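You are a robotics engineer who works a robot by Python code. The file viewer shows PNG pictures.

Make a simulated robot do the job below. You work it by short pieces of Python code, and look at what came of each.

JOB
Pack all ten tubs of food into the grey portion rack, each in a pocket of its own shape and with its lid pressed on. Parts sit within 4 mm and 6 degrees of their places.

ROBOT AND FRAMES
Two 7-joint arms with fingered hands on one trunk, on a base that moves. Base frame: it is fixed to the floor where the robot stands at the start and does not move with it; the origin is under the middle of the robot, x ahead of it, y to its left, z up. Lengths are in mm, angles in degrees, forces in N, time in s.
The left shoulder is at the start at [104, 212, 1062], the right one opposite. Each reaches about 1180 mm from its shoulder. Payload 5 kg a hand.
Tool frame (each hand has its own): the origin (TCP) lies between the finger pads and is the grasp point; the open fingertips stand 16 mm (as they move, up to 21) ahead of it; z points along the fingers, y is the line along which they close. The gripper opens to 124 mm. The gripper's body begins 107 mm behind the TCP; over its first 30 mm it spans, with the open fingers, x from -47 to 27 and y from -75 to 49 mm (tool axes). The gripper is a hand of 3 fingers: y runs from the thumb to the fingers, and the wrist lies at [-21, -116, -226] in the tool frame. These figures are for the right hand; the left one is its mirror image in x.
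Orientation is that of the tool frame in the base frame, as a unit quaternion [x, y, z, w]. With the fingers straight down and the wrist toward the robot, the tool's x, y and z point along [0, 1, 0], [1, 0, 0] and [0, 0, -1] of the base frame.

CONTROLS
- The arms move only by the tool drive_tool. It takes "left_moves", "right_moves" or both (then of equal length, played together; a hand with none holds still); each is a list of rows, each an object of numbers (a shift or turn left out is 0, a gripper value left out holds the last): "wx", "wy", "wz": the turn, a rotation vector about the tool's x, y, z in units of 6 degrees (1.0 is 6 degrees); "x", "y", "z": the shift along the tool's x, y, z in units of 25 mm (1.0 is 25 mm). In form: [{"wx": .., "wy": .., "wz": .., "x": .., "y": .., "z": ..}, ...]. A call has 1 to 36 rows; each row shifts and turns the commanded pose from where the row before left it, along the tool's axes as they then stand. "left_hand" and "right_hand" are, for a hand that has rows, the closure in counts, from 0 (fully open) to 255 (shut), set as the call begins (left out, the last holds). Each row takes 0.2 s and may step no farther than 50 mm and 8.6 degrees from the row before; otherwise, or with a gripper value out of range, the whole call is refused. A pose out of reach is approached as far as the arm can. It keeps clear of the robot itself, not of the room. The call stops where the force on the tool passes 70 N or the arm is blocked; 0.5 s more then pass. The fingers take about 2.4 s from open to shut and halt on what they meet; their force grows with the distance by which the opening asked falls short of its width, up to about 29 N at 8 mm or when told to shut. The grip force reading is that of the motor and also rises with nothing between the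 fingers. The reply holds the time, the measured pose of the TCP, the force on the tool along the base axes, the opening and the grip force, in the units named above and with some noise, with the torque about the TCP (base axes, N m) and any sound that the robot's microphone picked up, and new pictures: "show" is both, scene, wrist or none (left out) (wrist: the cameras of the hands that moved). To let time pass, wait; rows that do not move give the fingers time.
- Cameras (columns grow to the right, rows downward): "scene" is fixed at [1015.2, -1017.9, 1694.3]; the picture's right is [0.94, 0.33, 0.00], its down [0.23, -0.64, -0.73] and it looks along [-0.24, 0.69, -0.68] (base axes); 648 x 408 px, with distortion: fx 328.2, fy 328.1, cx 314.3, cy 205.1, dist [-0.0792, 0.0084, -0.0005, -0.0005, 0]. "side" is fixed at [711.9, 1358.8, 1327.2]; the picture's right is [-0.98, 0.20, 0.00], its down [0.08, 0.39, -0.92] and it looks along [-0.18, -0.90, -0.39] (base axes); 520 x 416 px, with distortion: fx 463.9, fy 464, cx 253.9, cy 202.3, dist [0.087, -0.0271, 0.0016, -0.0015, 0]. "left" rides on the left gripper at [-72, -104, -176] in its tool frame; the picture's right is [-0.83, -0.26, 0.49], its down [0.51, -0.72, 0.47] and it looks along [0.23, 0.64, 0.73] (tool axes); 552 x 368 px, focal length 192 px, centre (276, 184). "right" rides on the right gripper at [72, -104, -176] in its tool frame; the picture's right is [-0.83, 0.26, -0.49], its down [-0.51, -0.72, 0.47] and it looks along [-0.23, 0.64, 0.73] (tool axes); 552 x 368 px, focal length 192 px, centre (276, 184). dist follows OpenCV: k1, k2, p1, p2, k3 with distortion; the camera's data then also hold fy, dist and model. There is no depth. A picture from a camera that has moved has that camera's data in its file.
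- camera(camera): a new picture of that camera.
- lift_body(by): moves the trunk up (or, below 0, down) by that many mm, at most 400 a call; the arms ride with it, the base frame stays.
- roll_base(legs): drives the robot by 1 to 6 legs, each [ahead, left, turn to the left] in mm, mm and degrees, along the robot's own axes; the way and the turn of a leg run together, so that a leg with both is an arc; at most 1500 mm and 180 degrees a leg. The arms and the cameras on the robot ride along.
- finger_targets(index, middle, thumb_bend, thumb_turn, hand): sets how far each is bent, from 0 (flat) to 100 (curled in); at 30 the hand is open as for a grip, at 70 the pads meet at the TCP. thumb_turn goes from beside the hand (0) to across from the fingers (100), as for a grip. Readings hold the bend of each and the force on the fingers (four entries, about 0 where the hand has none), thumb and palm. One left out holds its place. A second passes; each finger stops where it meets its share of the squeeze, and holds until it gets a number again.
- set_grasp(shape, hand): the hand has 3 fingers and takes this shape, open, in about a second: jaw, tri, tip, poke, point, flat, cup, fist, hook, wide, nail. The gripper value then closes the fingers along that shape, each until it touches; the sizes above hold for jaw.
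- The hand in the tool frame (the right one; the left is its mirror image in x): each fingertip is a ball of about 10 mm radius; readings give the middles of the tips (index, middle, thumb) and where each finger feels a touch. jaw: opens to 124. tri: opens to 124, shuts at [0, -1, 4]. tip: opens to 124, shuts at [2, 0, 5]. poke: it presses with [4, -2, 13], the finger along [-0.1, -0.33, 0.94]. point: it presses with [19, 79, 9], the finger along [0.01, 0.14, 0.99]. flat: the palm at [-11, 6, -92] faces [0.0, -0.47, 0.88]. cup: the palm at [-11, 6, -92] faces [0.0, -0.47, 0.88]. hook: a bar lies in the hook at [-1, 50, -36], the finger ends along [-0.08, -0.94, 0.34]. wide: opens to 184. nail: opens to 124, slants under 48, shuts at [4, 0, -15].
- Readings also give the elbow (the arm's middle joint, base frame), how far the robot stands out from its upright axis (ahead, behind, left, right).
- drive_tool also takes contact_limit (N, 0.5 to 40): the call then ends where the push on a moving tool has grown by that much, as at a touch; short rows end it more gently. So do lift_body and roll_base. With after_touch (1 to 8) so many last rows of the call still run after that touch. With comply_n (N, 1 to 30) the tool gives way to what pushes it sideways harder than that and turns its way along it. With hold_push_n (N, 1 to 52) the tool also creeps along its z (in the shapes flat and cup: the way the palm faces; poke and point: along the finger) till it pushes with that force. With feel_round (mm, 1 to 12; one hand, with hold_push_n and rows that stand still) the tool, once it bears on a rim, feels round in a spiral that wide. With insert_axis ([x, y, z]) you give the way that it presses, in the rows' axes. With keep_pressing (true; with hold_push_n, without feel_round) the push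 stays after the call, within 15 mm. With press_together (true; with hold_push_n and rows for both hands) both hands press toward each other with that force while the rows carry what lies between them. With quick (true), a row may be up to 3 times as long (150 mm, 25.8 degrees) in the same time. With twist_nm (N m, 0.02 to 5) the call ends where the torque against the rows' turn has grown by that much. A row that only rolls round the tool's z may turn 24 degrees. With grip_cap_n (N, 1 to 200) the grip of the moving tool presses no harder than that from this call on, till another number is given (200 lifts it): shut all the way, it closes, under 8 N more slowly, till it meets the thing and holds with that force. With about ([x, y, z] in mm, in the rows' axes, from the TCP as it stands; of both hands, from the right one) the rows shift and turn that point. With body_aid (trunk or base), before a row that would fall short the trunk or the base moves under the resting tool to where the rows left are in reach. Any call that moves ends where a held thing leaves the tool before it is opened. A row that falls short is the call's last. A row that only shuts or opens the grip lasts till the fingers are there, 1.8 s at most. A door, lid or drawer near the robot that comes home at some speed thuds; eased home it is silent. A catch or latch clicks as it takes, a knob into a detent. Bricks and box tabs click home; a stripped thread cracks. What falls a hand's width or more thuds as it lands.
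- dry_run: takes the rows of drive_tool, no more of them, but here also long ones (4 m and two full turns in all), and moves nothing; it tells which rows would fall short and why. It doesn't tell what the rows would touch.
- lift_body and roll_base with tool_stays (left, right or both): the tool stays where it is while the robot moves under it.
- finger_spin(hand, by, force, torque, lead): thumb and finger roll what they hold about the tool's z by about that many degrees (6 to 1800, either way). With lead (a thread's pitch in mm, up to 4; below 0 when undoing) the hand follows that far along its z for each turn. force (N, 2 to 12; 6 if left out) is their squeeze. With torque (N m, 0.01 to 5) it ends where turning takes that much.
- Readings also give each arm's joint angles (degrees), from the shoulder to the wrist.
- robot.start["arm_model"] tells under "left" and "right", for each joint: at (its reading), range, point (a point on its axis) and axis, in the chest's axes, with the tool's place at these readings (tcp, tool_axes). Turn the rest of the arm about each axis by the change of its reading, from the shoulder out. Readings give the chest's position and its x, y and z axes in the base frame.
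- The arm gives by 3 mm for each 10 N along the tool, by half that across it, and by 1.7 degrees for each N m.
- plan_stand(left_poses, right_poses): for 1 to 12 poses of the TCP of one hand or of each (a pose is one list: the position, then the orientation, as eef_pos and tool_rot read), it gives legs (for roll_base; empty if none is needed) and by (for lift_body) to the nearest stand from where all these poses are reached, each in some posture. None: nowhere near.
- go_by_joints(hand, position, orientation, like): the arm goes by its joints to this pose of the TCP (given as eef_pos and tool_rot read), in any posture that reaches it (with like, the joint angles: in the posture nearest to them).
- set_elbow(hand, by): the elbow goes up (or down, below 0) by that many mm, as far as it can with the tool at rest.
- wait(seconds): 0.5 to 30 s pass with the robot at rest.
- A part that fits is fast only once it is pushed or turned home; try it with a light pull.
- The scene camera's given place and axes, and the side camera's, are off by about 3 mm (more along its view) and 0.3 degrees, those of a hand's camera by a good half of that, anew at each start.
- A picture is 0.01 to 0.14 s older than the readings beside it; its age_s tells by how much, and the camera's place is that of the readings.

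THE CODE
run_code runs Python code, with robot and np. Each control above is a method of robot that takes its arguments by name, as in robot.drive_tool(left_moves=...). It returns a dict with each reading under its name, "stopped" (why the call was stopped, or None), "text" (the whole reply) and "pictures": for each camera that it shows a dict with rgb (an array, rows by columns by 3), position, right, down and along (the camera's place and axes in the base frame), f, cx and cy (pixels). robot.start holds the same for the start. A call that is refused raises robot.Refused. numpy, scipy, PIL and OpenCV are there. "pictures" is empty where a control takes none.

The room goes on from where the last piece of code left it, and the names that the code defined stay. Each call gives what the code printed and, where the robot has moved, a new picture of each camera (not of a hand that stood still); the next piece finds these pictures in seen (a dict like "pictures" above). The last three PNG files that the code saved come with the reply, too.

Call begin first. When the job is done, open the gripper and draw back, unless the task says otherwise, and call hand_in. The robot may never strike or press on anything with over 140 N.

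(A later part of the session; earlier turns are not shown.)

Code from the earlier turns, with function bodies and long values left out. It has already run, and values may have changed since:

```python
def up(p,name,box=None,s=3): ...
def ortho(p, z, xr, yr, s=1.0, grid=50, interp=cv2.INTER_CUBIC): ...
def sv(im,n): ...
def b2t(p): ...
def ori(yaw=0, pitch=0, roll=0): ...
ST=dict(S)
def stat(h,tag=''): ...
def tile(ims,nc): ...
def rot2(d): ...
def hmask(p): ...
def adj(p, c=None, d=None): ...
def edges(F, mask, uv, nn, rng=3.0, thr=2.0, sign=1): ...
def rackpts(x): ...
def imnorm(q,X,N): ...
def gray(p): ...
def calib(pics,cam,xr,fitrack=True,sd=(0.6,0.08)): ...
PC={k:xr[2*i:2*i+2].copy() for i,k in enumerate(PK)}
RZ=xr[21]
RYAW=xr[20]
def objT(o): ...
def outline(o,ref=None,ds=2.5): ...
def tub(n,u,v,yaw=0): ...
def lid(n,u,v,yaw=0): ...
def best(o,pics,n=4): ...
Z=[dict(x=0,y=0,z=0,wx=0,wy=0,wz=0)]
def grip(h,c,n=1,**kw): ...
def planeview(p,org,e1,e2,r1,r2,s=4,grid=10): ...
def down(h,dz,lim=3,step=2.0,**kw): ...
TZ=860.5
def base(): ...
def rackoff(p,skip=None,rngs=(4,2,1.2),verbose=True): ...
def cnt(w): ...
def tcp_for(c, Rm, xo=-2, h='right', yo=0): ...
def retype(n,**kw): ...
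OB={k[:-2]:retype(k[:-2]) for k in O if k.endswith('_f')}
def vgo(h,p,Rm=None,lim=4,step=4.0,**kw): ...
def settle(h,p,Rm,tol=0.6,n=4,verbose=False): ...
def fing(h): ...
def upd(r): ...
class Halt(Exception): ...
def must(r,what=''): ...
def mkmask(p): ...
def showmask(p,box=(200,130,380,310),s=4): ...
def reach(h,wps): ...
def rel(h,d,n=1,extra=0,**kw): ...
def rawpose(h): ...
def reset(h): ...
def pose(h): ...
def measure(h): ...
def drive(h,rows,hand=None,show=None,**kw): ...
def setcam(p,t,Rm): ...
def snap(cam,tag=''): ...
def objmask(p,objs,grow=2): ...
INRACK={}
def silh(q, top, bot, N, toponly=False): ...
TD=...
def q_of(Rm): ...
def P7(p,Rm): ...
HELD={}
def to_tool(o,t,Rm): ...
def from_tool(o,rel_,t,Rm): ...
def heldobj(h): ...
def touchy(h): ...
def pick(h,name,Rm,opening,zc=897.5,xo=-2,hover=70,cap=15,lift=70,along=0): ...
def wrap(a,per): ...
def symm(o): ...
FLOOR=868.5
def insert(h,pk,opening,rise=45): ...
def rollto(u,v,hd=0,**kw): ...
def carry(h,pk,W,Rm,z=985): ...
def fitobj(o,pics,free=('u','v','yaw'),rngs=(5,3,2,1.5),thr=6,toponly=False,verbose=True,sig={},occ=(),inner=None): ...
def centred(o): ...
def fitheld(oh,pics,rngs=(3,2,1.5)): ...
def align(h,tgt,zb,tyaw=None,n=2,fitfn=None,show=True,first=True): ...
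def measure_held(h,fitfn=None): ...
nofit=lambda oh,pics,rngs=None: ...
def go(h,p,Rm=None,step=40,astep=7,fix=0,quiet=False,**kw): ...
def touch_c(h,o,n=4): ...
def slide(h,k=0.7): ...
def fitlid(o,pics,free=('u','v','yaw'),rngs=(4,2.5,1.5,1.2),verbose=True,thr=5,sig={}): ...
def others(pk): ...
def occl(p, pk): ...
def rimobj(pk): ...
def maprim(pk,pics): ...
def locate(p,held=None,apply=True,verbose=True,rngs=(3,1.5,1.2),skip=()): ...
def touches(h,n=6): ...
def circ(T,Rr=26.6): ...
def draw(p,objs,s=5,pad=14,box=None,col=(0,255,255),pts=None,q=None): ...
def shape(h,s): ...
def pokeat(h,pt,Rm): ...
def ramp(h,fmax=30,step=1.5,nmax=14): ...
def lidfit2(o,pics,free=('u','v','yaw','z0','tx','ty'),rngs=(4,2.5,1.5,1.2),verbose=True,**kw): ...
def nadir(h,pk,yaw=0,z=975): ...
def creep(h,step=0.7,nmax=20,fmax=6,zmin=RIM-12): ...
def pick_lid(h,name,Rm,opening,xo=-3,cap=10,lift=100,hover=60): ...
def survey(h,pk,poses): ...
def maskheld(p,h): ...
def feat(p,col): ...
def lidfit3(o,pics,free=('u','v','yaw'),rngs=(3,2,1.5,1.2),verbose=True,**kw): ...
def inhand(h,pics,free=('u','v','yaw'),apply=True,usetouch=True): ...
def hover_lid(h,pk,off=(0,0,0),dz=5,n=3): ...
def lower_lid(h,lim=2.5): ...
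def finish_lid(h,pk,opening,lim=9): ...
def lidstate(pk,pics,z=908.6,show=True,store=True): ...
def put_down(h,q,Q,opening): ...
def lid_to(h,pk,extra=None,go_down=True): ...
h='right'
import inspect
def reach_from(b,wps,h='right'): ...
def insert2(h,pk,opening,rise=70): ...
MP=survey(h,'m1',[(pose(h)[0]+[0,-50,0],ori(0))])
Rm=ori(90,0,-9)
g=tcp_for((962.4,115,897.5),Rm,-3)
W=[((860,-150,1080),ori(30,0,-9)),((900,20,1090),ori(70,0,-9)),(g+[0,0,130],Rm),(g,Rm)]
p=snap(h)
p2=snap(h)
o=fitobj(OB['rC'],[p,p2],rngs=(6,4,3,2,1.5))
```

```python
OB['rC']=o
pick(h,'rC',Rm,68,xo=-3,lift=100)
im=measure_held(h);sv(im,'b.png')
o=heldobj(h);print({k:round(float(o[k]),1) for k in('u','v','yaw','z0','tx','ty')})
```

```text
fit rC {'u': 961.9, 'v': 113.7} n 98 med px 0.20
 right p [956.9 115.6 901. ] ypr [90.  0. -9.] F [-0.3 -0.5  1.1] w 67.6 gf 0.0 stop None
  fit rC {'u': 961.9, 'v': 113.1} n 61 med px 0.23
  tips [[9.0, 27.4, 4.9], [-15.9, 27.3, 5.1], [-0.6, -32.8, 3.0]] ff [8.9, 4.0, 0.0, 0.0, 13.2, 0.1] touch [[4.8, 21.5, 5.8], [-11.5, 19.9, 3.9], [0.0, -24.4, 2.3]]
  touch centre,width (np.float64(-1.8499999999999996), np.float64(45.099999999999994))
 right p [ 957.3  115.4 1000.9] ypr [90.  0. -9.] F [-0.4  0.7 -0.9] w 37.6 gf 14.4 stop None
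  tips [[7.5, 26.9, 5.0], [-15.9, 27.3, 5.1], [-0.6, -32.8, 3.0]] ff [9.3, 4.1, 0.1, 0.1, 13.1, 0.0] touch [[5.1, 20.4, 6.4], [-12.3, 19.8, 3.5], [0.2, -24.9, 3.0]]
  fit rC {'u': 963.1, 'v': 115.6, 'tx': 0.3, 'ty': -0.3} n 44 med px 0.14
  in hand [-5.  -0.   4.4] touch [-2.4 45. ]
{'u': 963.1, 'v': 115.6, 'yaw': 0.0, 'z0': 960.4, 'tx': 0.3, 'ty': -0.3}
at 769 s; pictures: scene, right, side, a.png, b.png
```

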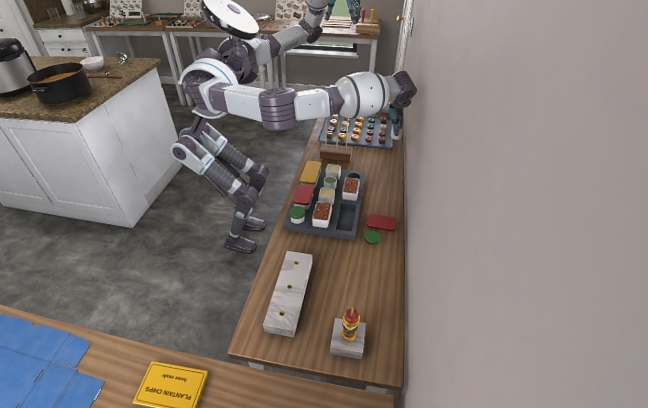

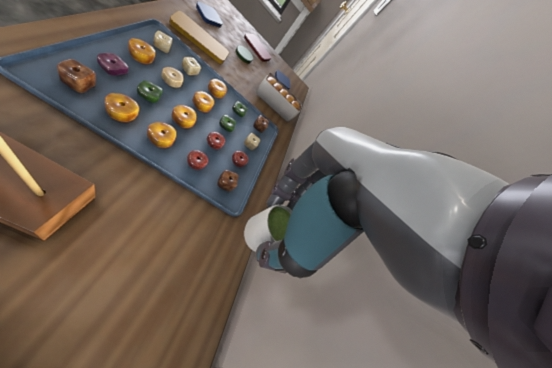

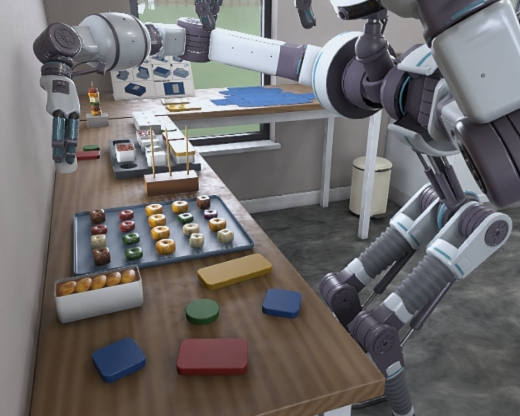

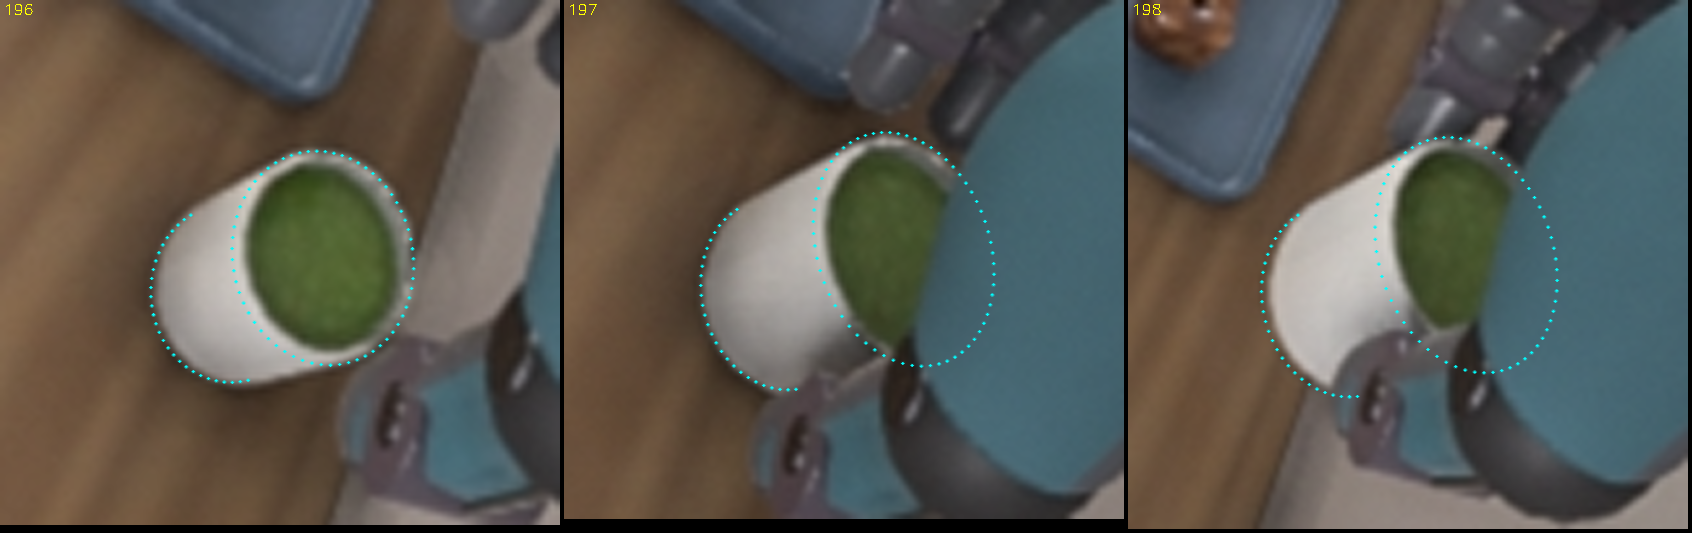

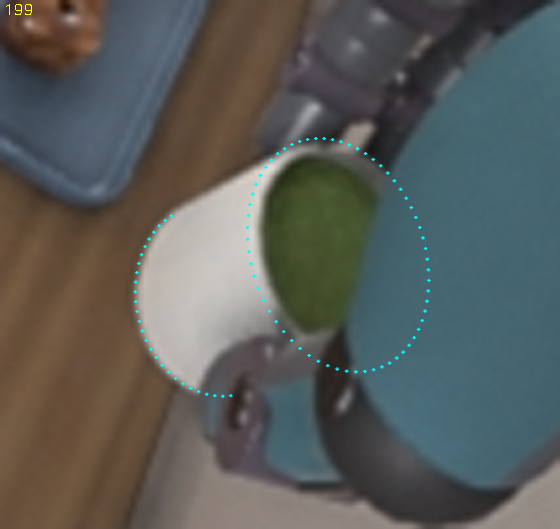

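```python
slide(h)
Rp=ori(25,0,-9)
carry(h,'r1',[((915,100,1030),Rm),((880,-30,1040),ori(70,0,-9))],Rp)
p=snap(h);locate(p,held=heldobj(h),rngs=(5,3,1.5,1.2))
align(h,PC['r1'],RZ+8)
```

```text
touch y -1.2 slide [ 0.6 -0.8 -1.4]
 right p [815.6 -96.3 982. ] ypr [24.9 -0.1 -9.2] F [ 0.3  0.3 -0.6] w 37.1 gf 15.3 stop None
[-22.8, 112.3, 58.1, 114.1, 78.7, -52.7, 22.9] [ 355.24 -401.93 1243.2 ]
  locate d [ 1.51  1.94 -0.28  0.21 -0.02 -0.1 ] n [74, 26, 129] med 0.12
  locate d [ 0.04 -0.28 -0.    0.07  0.08 -0.05] n [38, 13, 134] med 0.10
  fit rC {'u': 810.9, 'v': -100.2, 'tx': -0.8, 'ty': -0.6} n 44 med px 0.16
  in hand [-4.1 -0.5  2.9] touch [-1.8 45.5] err [-0.1 -1.4 24.9]
  locate d [ 0.63  0.57  0.03 -0.1   0.    0.04] n [37, 18, 130] med 0.11
  fit rC {'u': 811.6, 'v': -99.0, 'tx': -0.3, 'ty': -0.4} n 45 med px 0.14
  in hand [-4.5 -0.6  3. ] touch [-2.  45.8] err [ 0.5 -0.1 25. ]
at 778 s; pictures: scene, right, side, a.png
```

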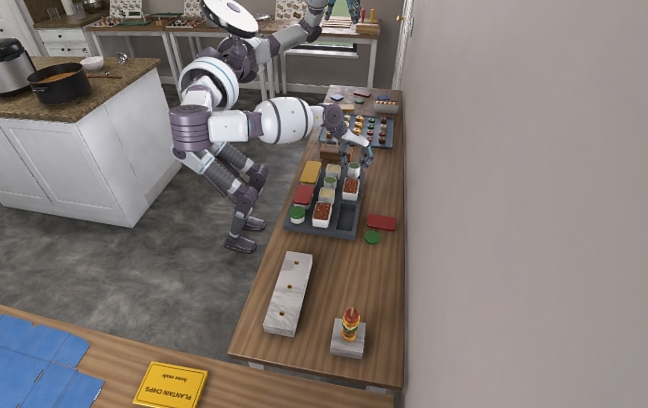

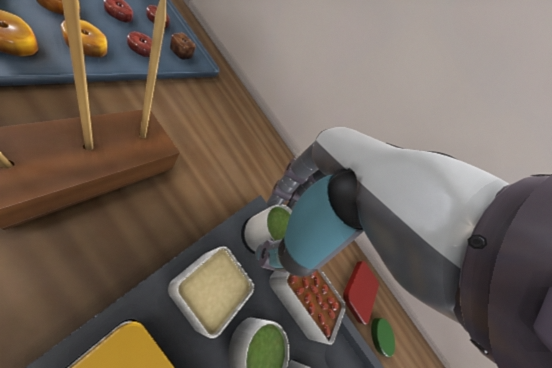

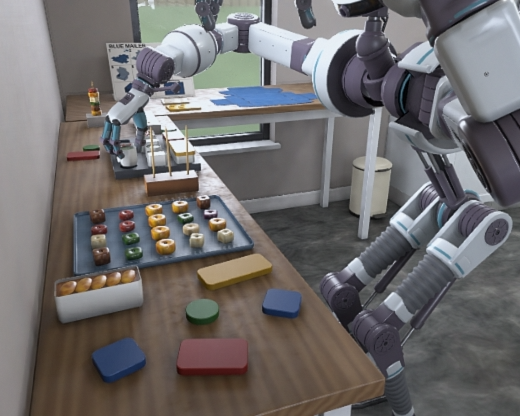

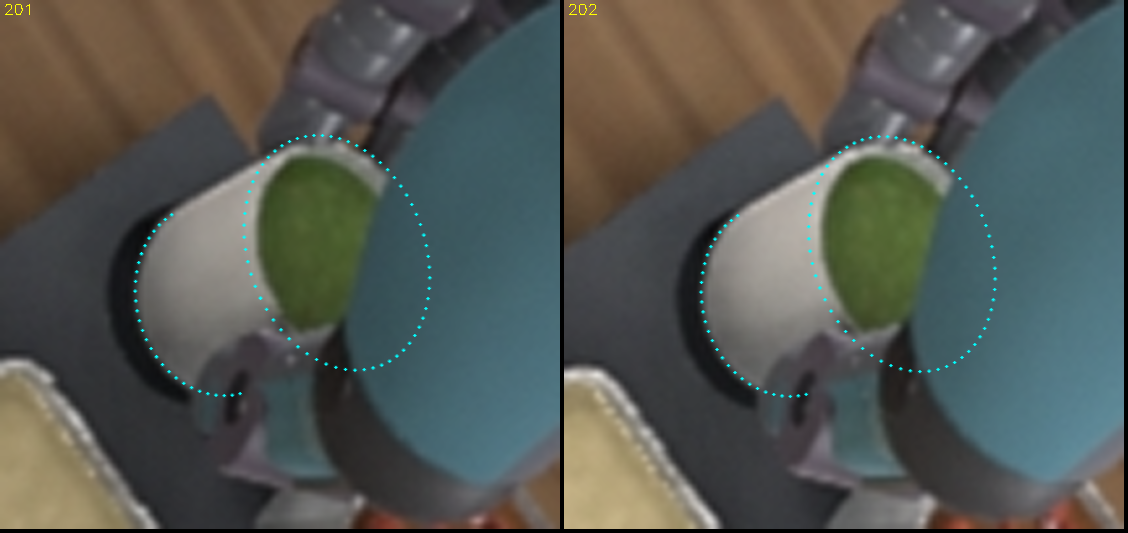

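```python
insert2(h,'r1',56)
MP=survey(h,'r1',[(pose(h)[0]+[10,-80,0],ori(0))])
maprim('r1',MP)
sv(draw(MP[0],rimobj('r1'),-600,25),'a.png')
```

```text
F [ 3.   0.4 -0.8] bottom z 878.7 True
  F [ 0.8 -0.   3.2] bottom z 869.9 False
  F [1.3 0.  0.8] bottom z 869.2 True
  tips [[8.0, 38.0, 4.8], [-15.1, 37.7, 5.8], [0.6, -39.4, 2.8]] ff [0.0, 0.0, 0.0, 0.0, 0.0, 0.1] touch None
 right p [ 807.3  -95.1 1003.7] ypr [24.9  0.7 -7.2] F [-0.3  0.8  0.5] w 56.6 gf 0.0 stop None
  locate d [ 0.8   0.95  0.02  0.03 -0.04 -0.08] n [83, 84, 211] med 0.11
r1 off [-1.  -0.1  0. ] n 58 med 0.13
at 795 s; pictures: scene, right, side, a.png
```

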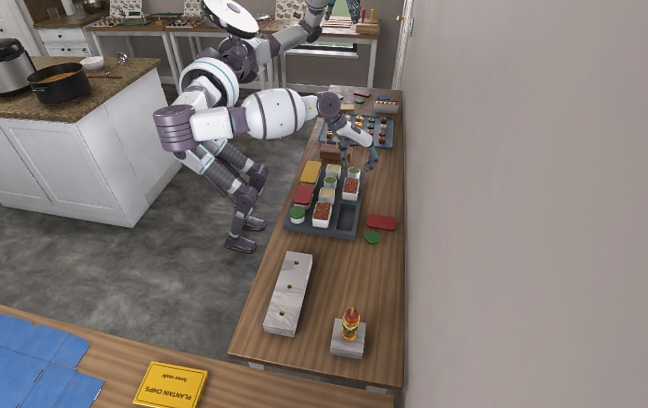

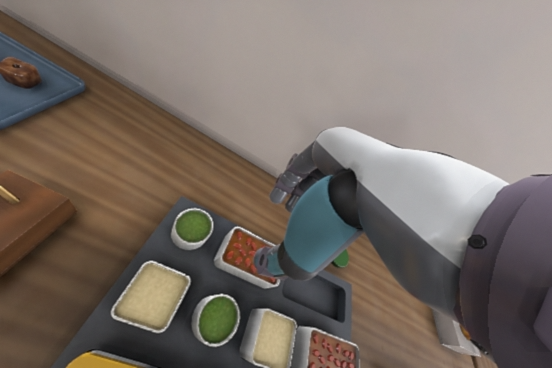

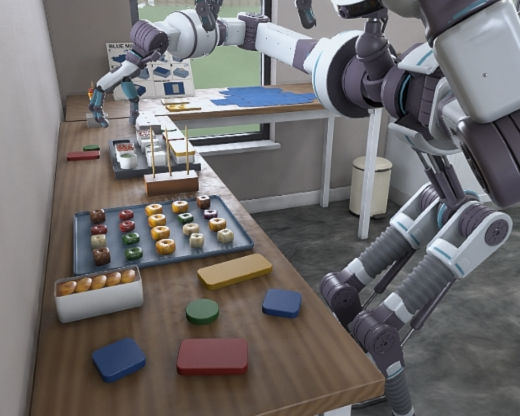

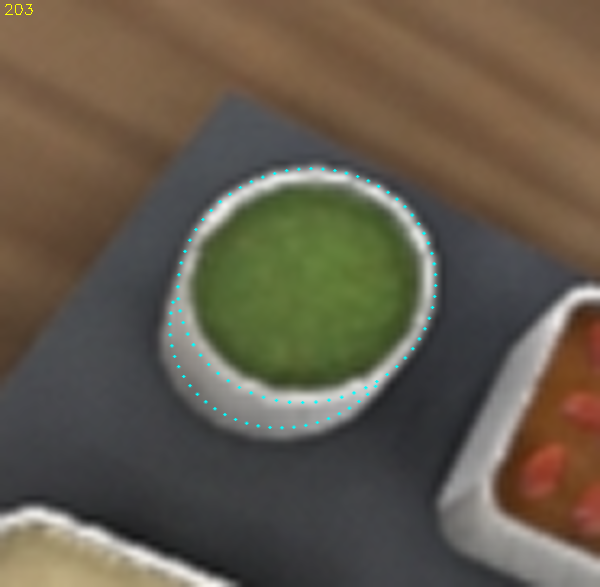

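```python
must(go(h,(780,-150,1140),ori(30)))
print(b2t(ST['left_elbow']),pose('left')[0],b2t(ST['right_elbow']))
rollto(85,690)
print(pose(h)[0])
p=snap(h);sv(up(p['rgb'],2) if 0 else p['rgb'],'a.png') if 0 else None
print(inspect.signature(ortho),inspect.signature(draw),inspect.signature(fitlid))
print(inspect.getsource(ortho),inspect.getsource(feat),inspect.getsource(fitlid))
```

```text
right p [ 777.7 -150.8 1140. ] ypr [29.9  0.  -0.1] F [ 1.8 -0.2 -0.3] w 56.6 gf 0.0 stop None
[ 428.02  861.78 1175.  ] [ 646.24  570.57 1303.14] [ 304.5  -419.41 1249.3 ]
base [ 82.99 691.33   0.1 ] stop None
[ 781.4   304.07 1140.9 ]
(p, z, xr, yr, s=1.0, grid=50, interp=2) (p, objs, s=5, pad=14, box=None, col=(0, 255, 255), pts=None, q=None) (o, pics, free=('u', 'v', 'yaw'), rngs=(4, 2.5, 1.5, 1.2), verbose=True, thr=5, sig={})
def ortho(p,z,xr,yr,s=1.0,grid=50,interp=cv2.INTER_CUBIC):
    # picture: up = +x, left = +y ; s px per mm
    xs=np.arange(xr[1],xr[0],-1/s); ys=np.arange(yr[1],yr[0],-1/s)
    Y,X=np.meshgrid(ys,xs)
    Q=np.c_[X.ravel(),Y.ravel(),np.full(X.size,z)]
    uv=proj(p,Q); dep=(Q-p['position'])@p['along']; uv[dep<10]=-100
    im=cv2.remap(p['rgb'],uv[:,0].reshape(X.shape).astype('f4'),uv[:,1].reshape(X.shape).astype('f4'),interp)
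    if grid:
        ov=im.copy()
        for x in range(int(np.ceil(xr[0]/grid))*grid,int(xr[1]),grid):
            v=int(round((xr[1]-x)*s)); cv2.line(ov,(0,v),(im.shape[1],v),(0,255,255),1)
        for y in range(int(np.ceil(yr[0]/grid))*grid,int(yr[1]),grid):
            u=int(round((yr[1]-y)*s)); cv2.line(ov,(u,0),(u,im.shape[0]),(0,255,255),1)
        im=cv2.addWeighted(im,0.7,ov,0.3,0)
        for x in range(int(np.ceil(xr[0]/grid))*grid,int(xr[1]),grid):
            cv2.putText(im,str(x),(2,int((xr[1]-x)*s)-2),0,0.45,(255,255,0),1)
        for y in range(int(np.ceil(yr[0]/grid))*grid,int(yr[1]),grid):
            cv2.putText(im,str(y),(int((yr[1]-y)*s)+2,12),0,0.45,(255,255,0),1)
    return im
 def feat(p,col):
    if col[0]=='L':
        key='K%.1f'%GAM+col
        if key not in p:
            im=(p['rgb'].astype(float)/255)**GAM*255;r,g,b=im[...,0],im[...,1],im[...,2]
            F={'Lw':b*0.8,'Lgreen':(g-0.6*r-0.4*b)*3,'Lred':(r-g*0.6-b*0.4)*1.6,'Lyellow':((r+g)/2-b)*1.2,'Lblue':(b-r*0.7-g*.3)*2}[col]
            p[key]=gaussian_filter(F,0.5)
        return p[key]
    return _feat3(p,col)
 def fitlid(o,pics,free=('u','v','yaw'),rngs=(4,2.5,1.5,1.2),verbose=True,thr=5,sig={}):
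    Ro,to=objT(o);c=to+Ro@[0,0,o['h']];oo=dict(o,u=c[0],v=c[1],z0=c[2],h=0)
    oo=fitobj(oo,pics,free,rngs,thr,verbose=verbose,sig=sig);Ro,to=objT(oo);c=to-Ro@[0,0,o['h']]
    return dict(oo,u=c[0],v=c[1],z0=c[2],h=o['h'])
at 802 s; pictures: scene, right, left, side
```

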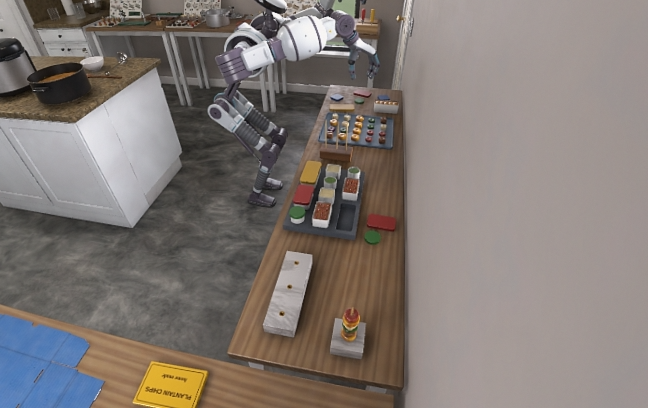

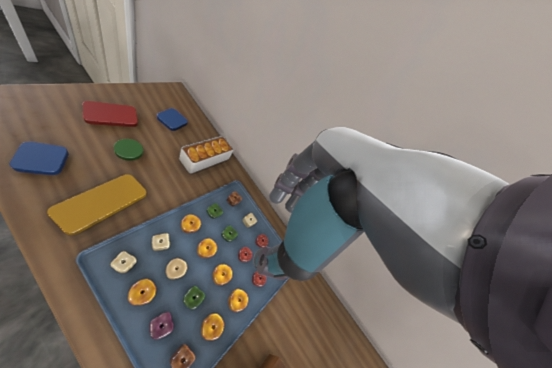

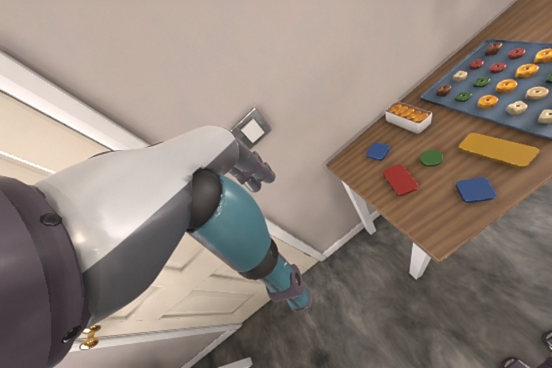

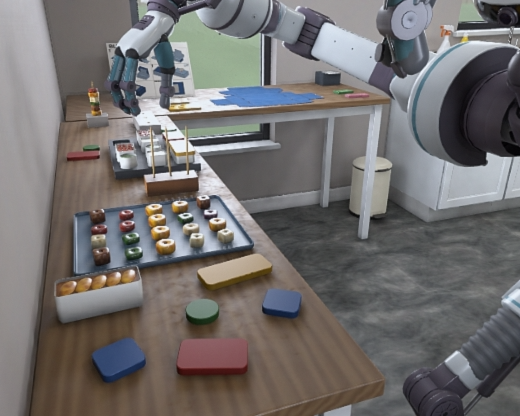

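```python
LP=[]
for q,Q in [((850,480,1060),ori(25)),((880,540,1030),ori(60))]:
    reach(h,[(q,Q)]);must(go(h,q,Q));LP.append(snap(h))
sv(tile([ortho(LP[0],872,(560,1020),(420,850),1.6),ortho(LP[1],908,(560,1020),(420,850),1.6)],2),'a.png')
```

```text
right p [ 852.5  483.2 1060.3] ypr [25.   0.1 -0.2] F [-0.   0.7  0.2] w 56.6 gf 0.1 stop None
 right p [ 877.1  539.3 1029.5] ypr [60.1  0.   0. ] F [ 0.4  0.6 -0.3] w 56.6 gf 0.1 stop None
at 805 s; pictures: scene, right, side, a.png
```

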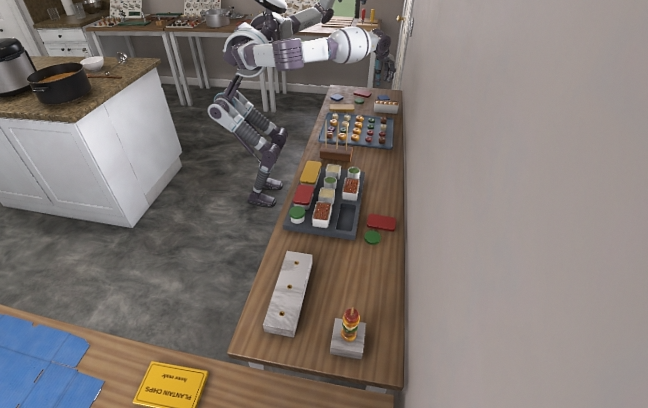

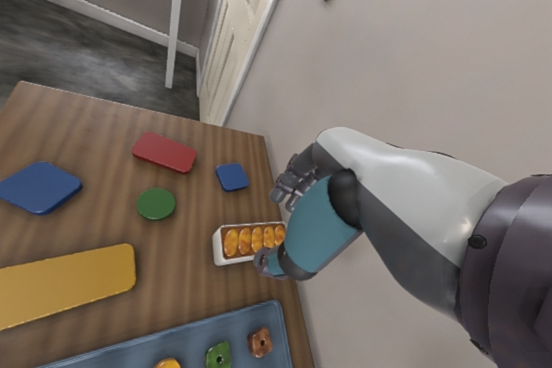

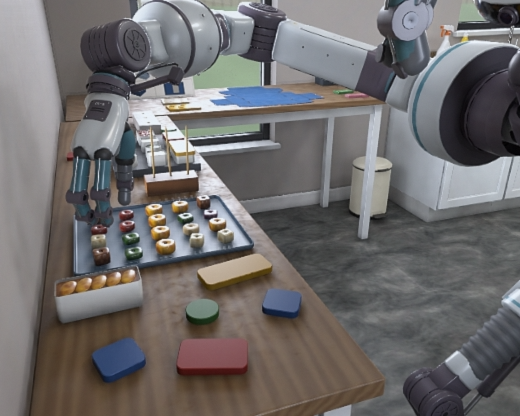

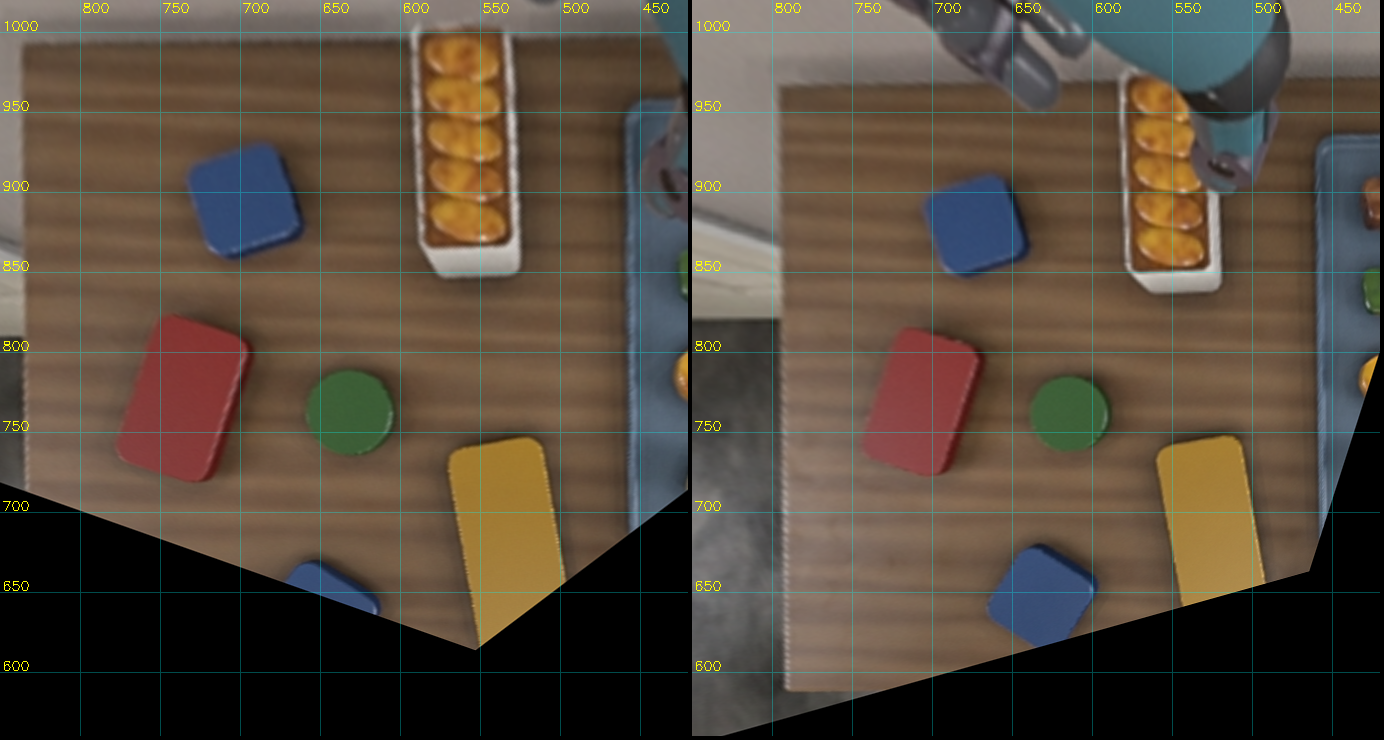

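```python
OB['lB']=fitobj(tub('lB',912,552,92),LP,rngs=(6,4,3,2,1.5)) if 0 else fitobj(dict(name='lB',u=912,v=552,yaw=92,z0=TZ,col='w',**TD['l']),LP,rngs=(6,4,3,2,1.5))
new={'Ls1':(895,698,17),'Lm3':(771,736,74),'Lr2':(762,632,0),'Ll1':(678,530,99),'Ls2':(634,648,57)}
for n,(u,v,y) in new.items():
    o=lid(n,u,v,y)
    OB[n]=fitlid(o,LP,rngs=(6,4,2.5,1.5,1.2))
sv(tile([draw(p,[OB[k] for k in ['lB',*new]],-900,10) for p in LP],2),'a.png')
```

```text
fit lB {'u': 915.0, 'v': 552.3, 'yaw': 91.9} n 286 med px 0.39
  fit Ls1 {'u': 896.2, 'v': 697.2, 'yaw': 18.3} n 147 med px 0.25
  fit Lm3 {'u': 771.1, 'v': 736.0, 'yaw': 71.2} n 185 med px 0.34
  fit Lr2 {'u': 762.0, 'v': 630.3} n 136 med px 0.40
  fit Ll1 {'u': 676.0, 'v': 528.0, 'yaw': 100.1} n 160 med px 0.27
  fit Ls2 {'u': 633.1, 'v': 648.3, 'yaw': 57.3} n 60 med px 0.11
at 805 s; pictures: a.png
```

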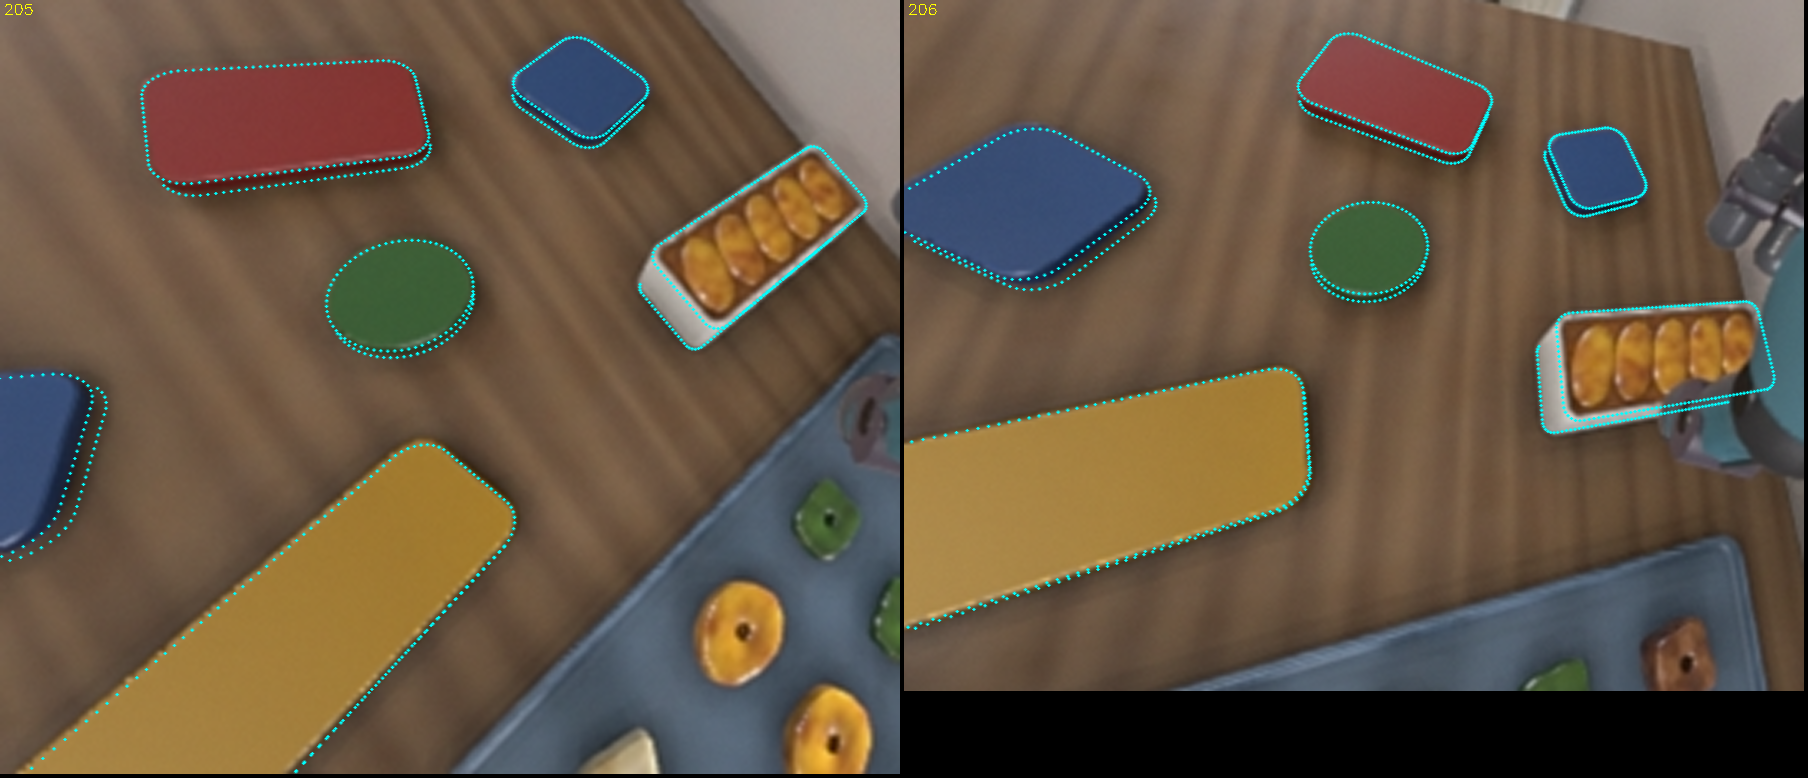

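```python
Rm=ori(OB['lB']['yaw'],0,0)
g=tcp_for((915,552.3,897.5),Rm)
reach(h,[(g+[0,0,110],Rm),(g,Rm)])
must(go(h,g+[-15,0,120],Rm,hand=cnt(76)));p=snap(h)
OB['lB']=fitobj(OB['lB'],[p],rngs=(4,3,2,1.5))
Rm=ori(OB['lB']['yaw'],0,0)
pick(h,'lB',Rm,76,lift=100)
im=measure_held(h);sv(im,'b.png')
o=heldobj(h);print({k:round(float(o[k]),1) for k in('u','v','yaw','z0','tx','ty')})
```

```text
right p [ 897.8  550.8 1023. ] ypr [91.9 -0.2 -0.1] F [ 0.4  0.6 -0.5] w 72.4 gf 0.1 stop None
  fit lB {'u': 913.9, 'v': 552.1, 'yaw': 91.9} n 146 med px 0.17
  fit lB {'u': 913.1, 'v': 553.8, 'yaw': 92.3} n 136 med px 0.25
 right p [911.6 554.1 901.6] ypr [91.9  0.   0. ] F [ 1.  -0.8  0.4] w 72.4 gf 0.0 stop None
  fit lB {'u': 913.3, 'v': 553.3, 'yaw': 91.9} n 103 med px 0.24
  tips [[8.3, 31.8, 5.2], [-16.4, 32.0, 5.2], [-0.2, -36.6, 3.4]] ff [8.9, 5.5, 0.1, 0.0, 14.0, 0.1] touch [[9.1, 25.4, 4.9], [-16.1, 24.7, 4.8], [-0.5, -29.3, 2.5]]
  touch centre,width (np.float64(-2.1250000000000018), np.float64(54.349999999999994))
 right p [ 912.7  554.2 1001.8] ypr [91.9  0.   0. ] F [ 0.5 -0.3 -2.6] w 48.2 gf 15.7 stop None
  tips [[8.3, 31.8, 5.2], [-15.2, 32.9, 4.9], [-0.2, -36.6, 3.4]] ff [8.7, 4.8, 0.1, 0.0, 13.4, 0.0] touch [[9.9, 25.2, 4.9], [-14.7, 24.8, 5.4], [-0.5, -29.4, 3.1]]
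  fit lB {'u': 913.9, 'v': 553.7, 'yaw': 92.6, 'tx': 0.7, 'ty': 1.4} n 98 med px 0.12
  in hand [-2.1 -1.   4.1] touch [-2.2 54.4]
{'u': 913.9, 'v': 553.7, 'yaw': 92.6, 'z0': 960.7, 'tx': 0.7, 'ty': 1.4}
at 818 s; pictures: scene, right, side, a.png, b.png
```

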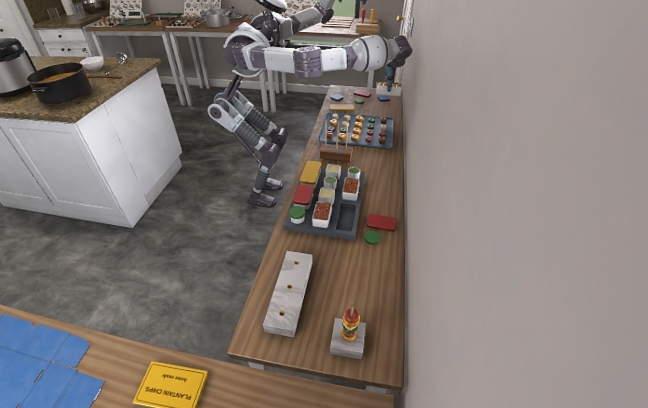

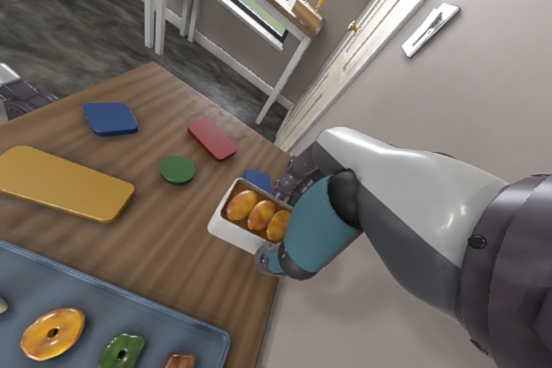

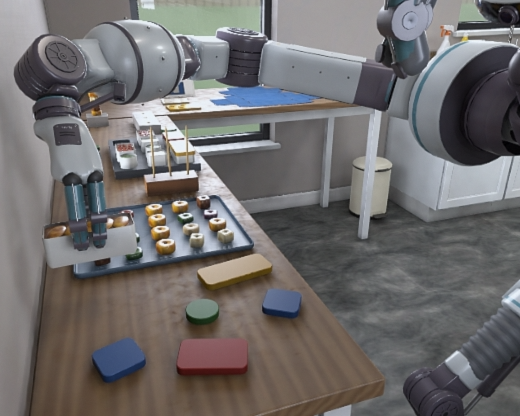

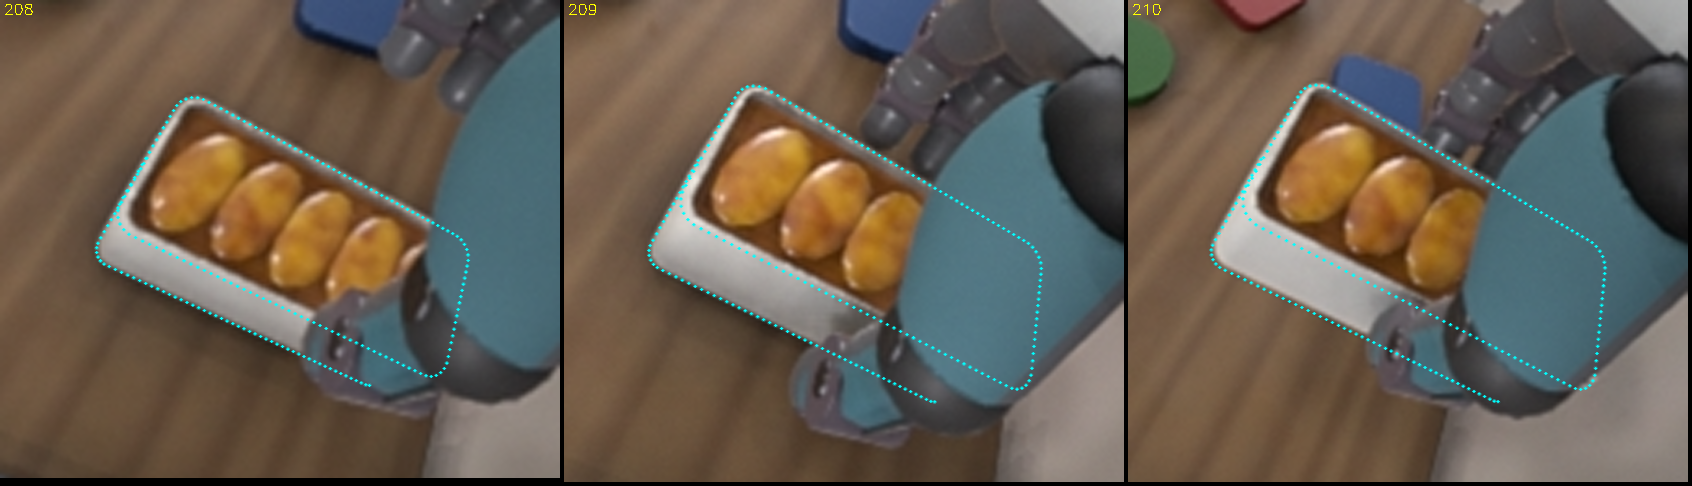

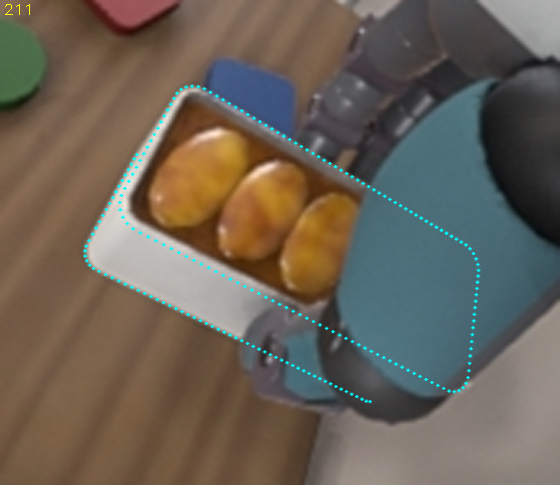

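```python
W=[((870,530,1060),ori(70)),((840,480,1130),ori(0))]
reach(h,W)
for q,Q in W: must(go(h,q,Q,step=30,astep=5))
rollto(70,-90,contact_limit=20)
fing(h);print(pose(h)[0])
im=measure_held(h);sv(im,'b.png')
```

```text
right p [ 870.5  530.2 1057.8] ypr [70.1 -0.1  0.2] F [-0.7  0.4 -1.8] w 48.2 gf 15.4 stop None
 right p [ 839.4  479.6 1131.5] ypr [ 0.1 -0.1 -0.3] F [ 0.3  0.2 -2.4] w 48.2 gf 14.6 stop None
base [ 71.08 -90.48   0.1 ] stop None
  tips [[8.6, 32.2, 4.7], [-15.2, 32.9, 4.9], [-0.2, -36.6, 3.4]] ff [9.1, 4.8, 0.1, 0.0, 13.8, 0.0] touch [[8.8, 25.4, 5.0], [-14.8, 25.1, 4.8], [-0.1, -29.1, 3.5]]
[ 824.98 -306.9  1132.3 ]
  fit lB {'u': 824.1, 'v': -307.7, 'yaw': 0.3, 'tx': 1.9, 'ty': -0.4} n 95 med px 0.10
  in hand [-1.9 -1.1  4.1] touch [-1.9 54.4]
at 840 s; pictures: scene, right, left, side, b.png
```

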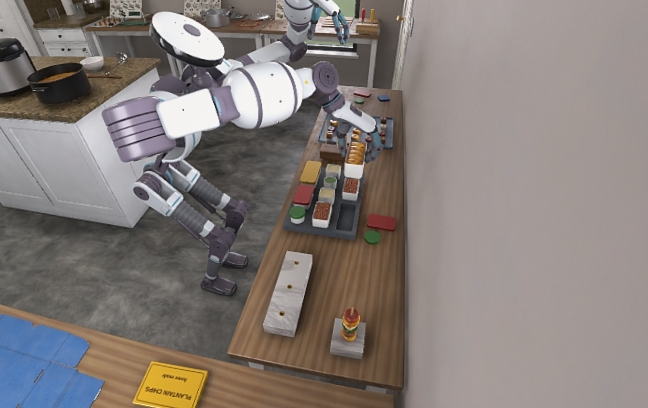

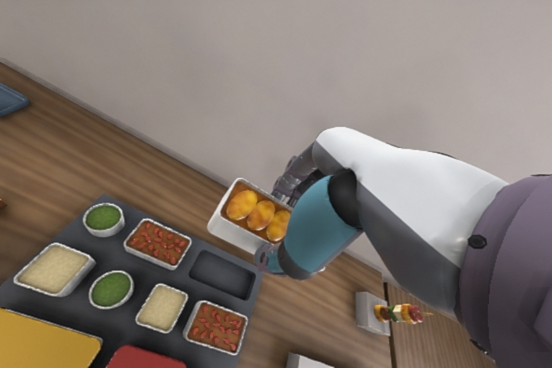

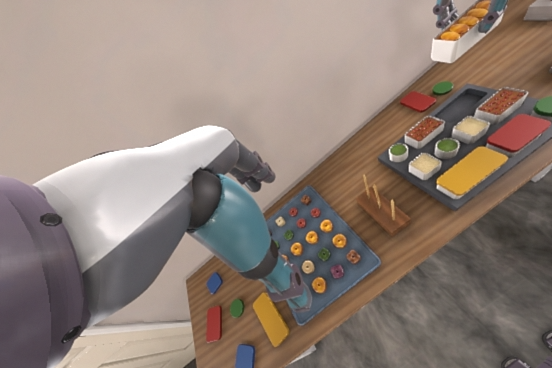

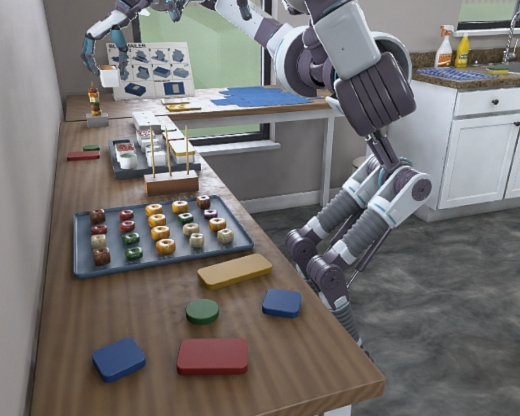

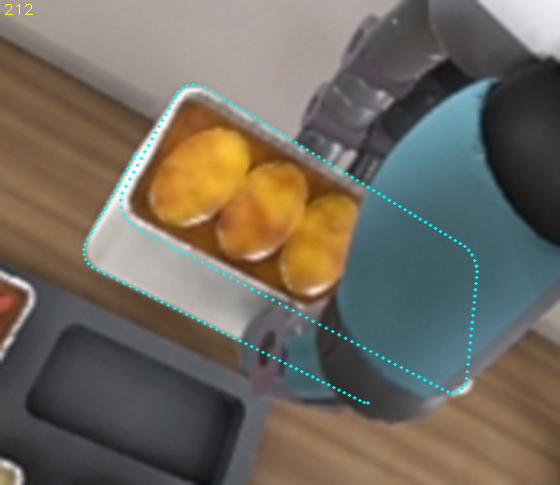

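```python
slide(h)
carry(h,'l1',[],ori(0),z=995)
p=snap(h);locate(p,held=heldobj(h),rngs=(5,3,1.5,1.2))
align(h,PC['l1'],RZ+8,n=3)
```

```text
touch y -2.1 slide [ 0.5 -0.7 -1.2]
 right p [ 814.8 -329.6  995.5] ypr [-0.  0. -0.] F [-0.3 -0.1 -2.2] w 47.7 gf 14.7 stop None
[-16.9, 126.0, 51.5, 116.1, 73.2, -57.0, 66.6] [ 407.24 -669.97 1313.  ]
  locate d [ 1.79  0.43 -0.94 -0.1  -0.17 -0.13] n [58, 26, 261] med 0.17
  locate d [ 0.99 -0.06  0.45  0.11  0.2  -0.01] n [0, 12, 270] med 0.20
  fit lB {'u': 806.2, 'v': -330.0, 'yaw': 0.0, 'tx': 0.1, 'ty': -0.4} n 98 med px 0.12
  in hand [-1.7 -1.6  3. ] touch [-1.7 54.2] err [-4.3  1.3  0.2]
  locate d [ 1.25  0.03 -0.3  -0.05  0.07 -0.2 ] n [23, 12, 236] med 0.17
  fit lB {'u': 811.5, 'v': -331.2, 'yaw': -0.4, 'tx': 0.0, 'ty': 0.3} n 98 med px 0.13
  in hand [-1.7 -1.7  3. ] touch [-2.  53.7] err [ 1.1  0.  -0.3]
  locate d [-0.48 -0.72 -0.48 -0.15  0.18 -0.01] n [3, 12, 232] med 0.15
  fit lB {'u': 809.4, 'v': -332.4, 'yaw': -0.3, 'tx': -0.3, 'ty': 0.2} n 98 med px 0.15
  in hand [-1.6 -1.8  3. ] touch [-2.3 54.4] err [-1.  -1.1 -0.1]
at 846 s; pictures: scene, right, side, a.png
```

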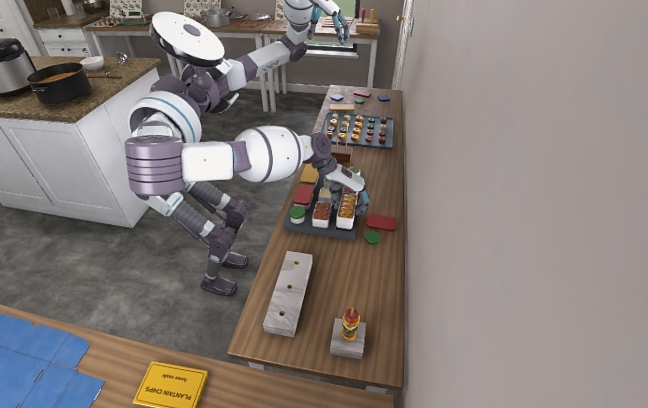

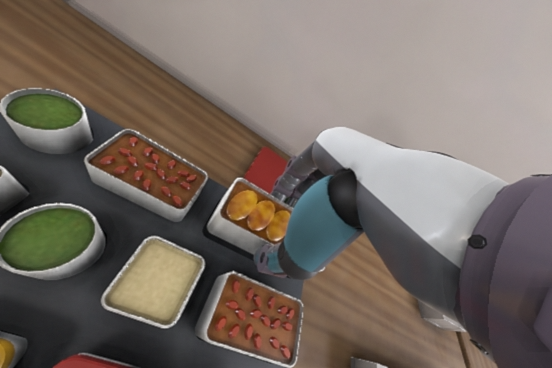

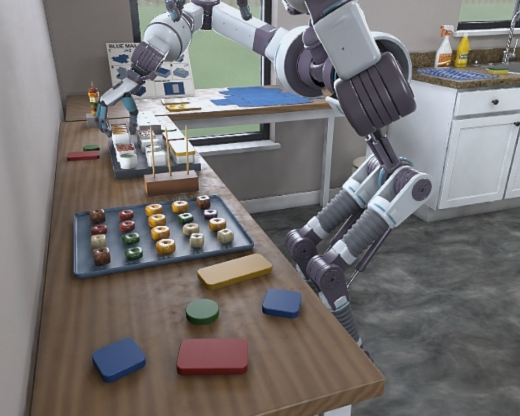

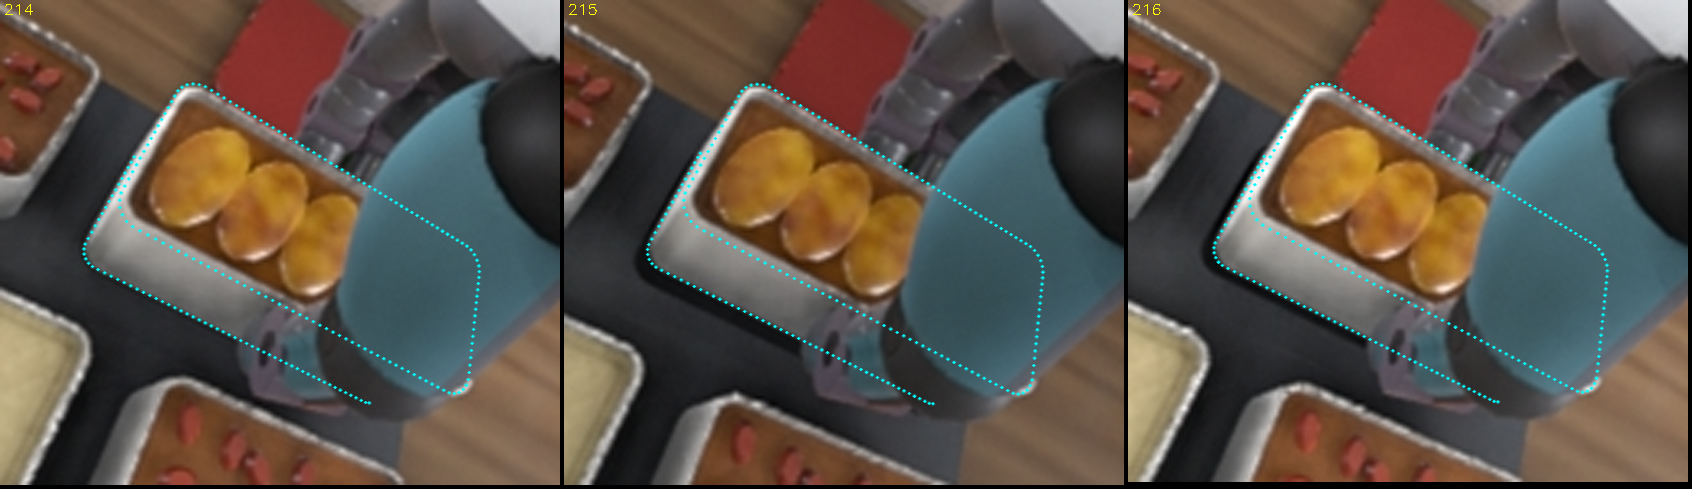

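```python
insert2(h,'l1',60)
MP=survey(h,'l1',[(pose(h)[0]+[30,-80,0],ori(0))])
maprim('l1',MP)
sv(draw(MP[0],rimobj('l1'),-600,25),'a.png')
```

```text
F [ 0.1 -1.4 -0.8] bottom z 870.9 True
  tips [[9.1, 38.7, 4.8], [-16.0, 39.2, 4.8], [0.3, -40.6, 4.0]] ff [0.1, 0.1, 0.0, 0.0, 0.0, 0.0] touch None
 right p [ 813.4 -328.8 1003.4] ypr [-0.4  0.4 -1.9] F [-0.   0.7 -0.2] w 59.3 gf 0.0 stop None
  locate d [ 0.88  0.33  0.09  0.12 -0.03 -0.  ] n [0, 47, 144] med 0.15
l1 off [ 0.4 -0.3  0.2] n 145 med 0.18
at 859 s; pictures: scene, right, side, a.png
```

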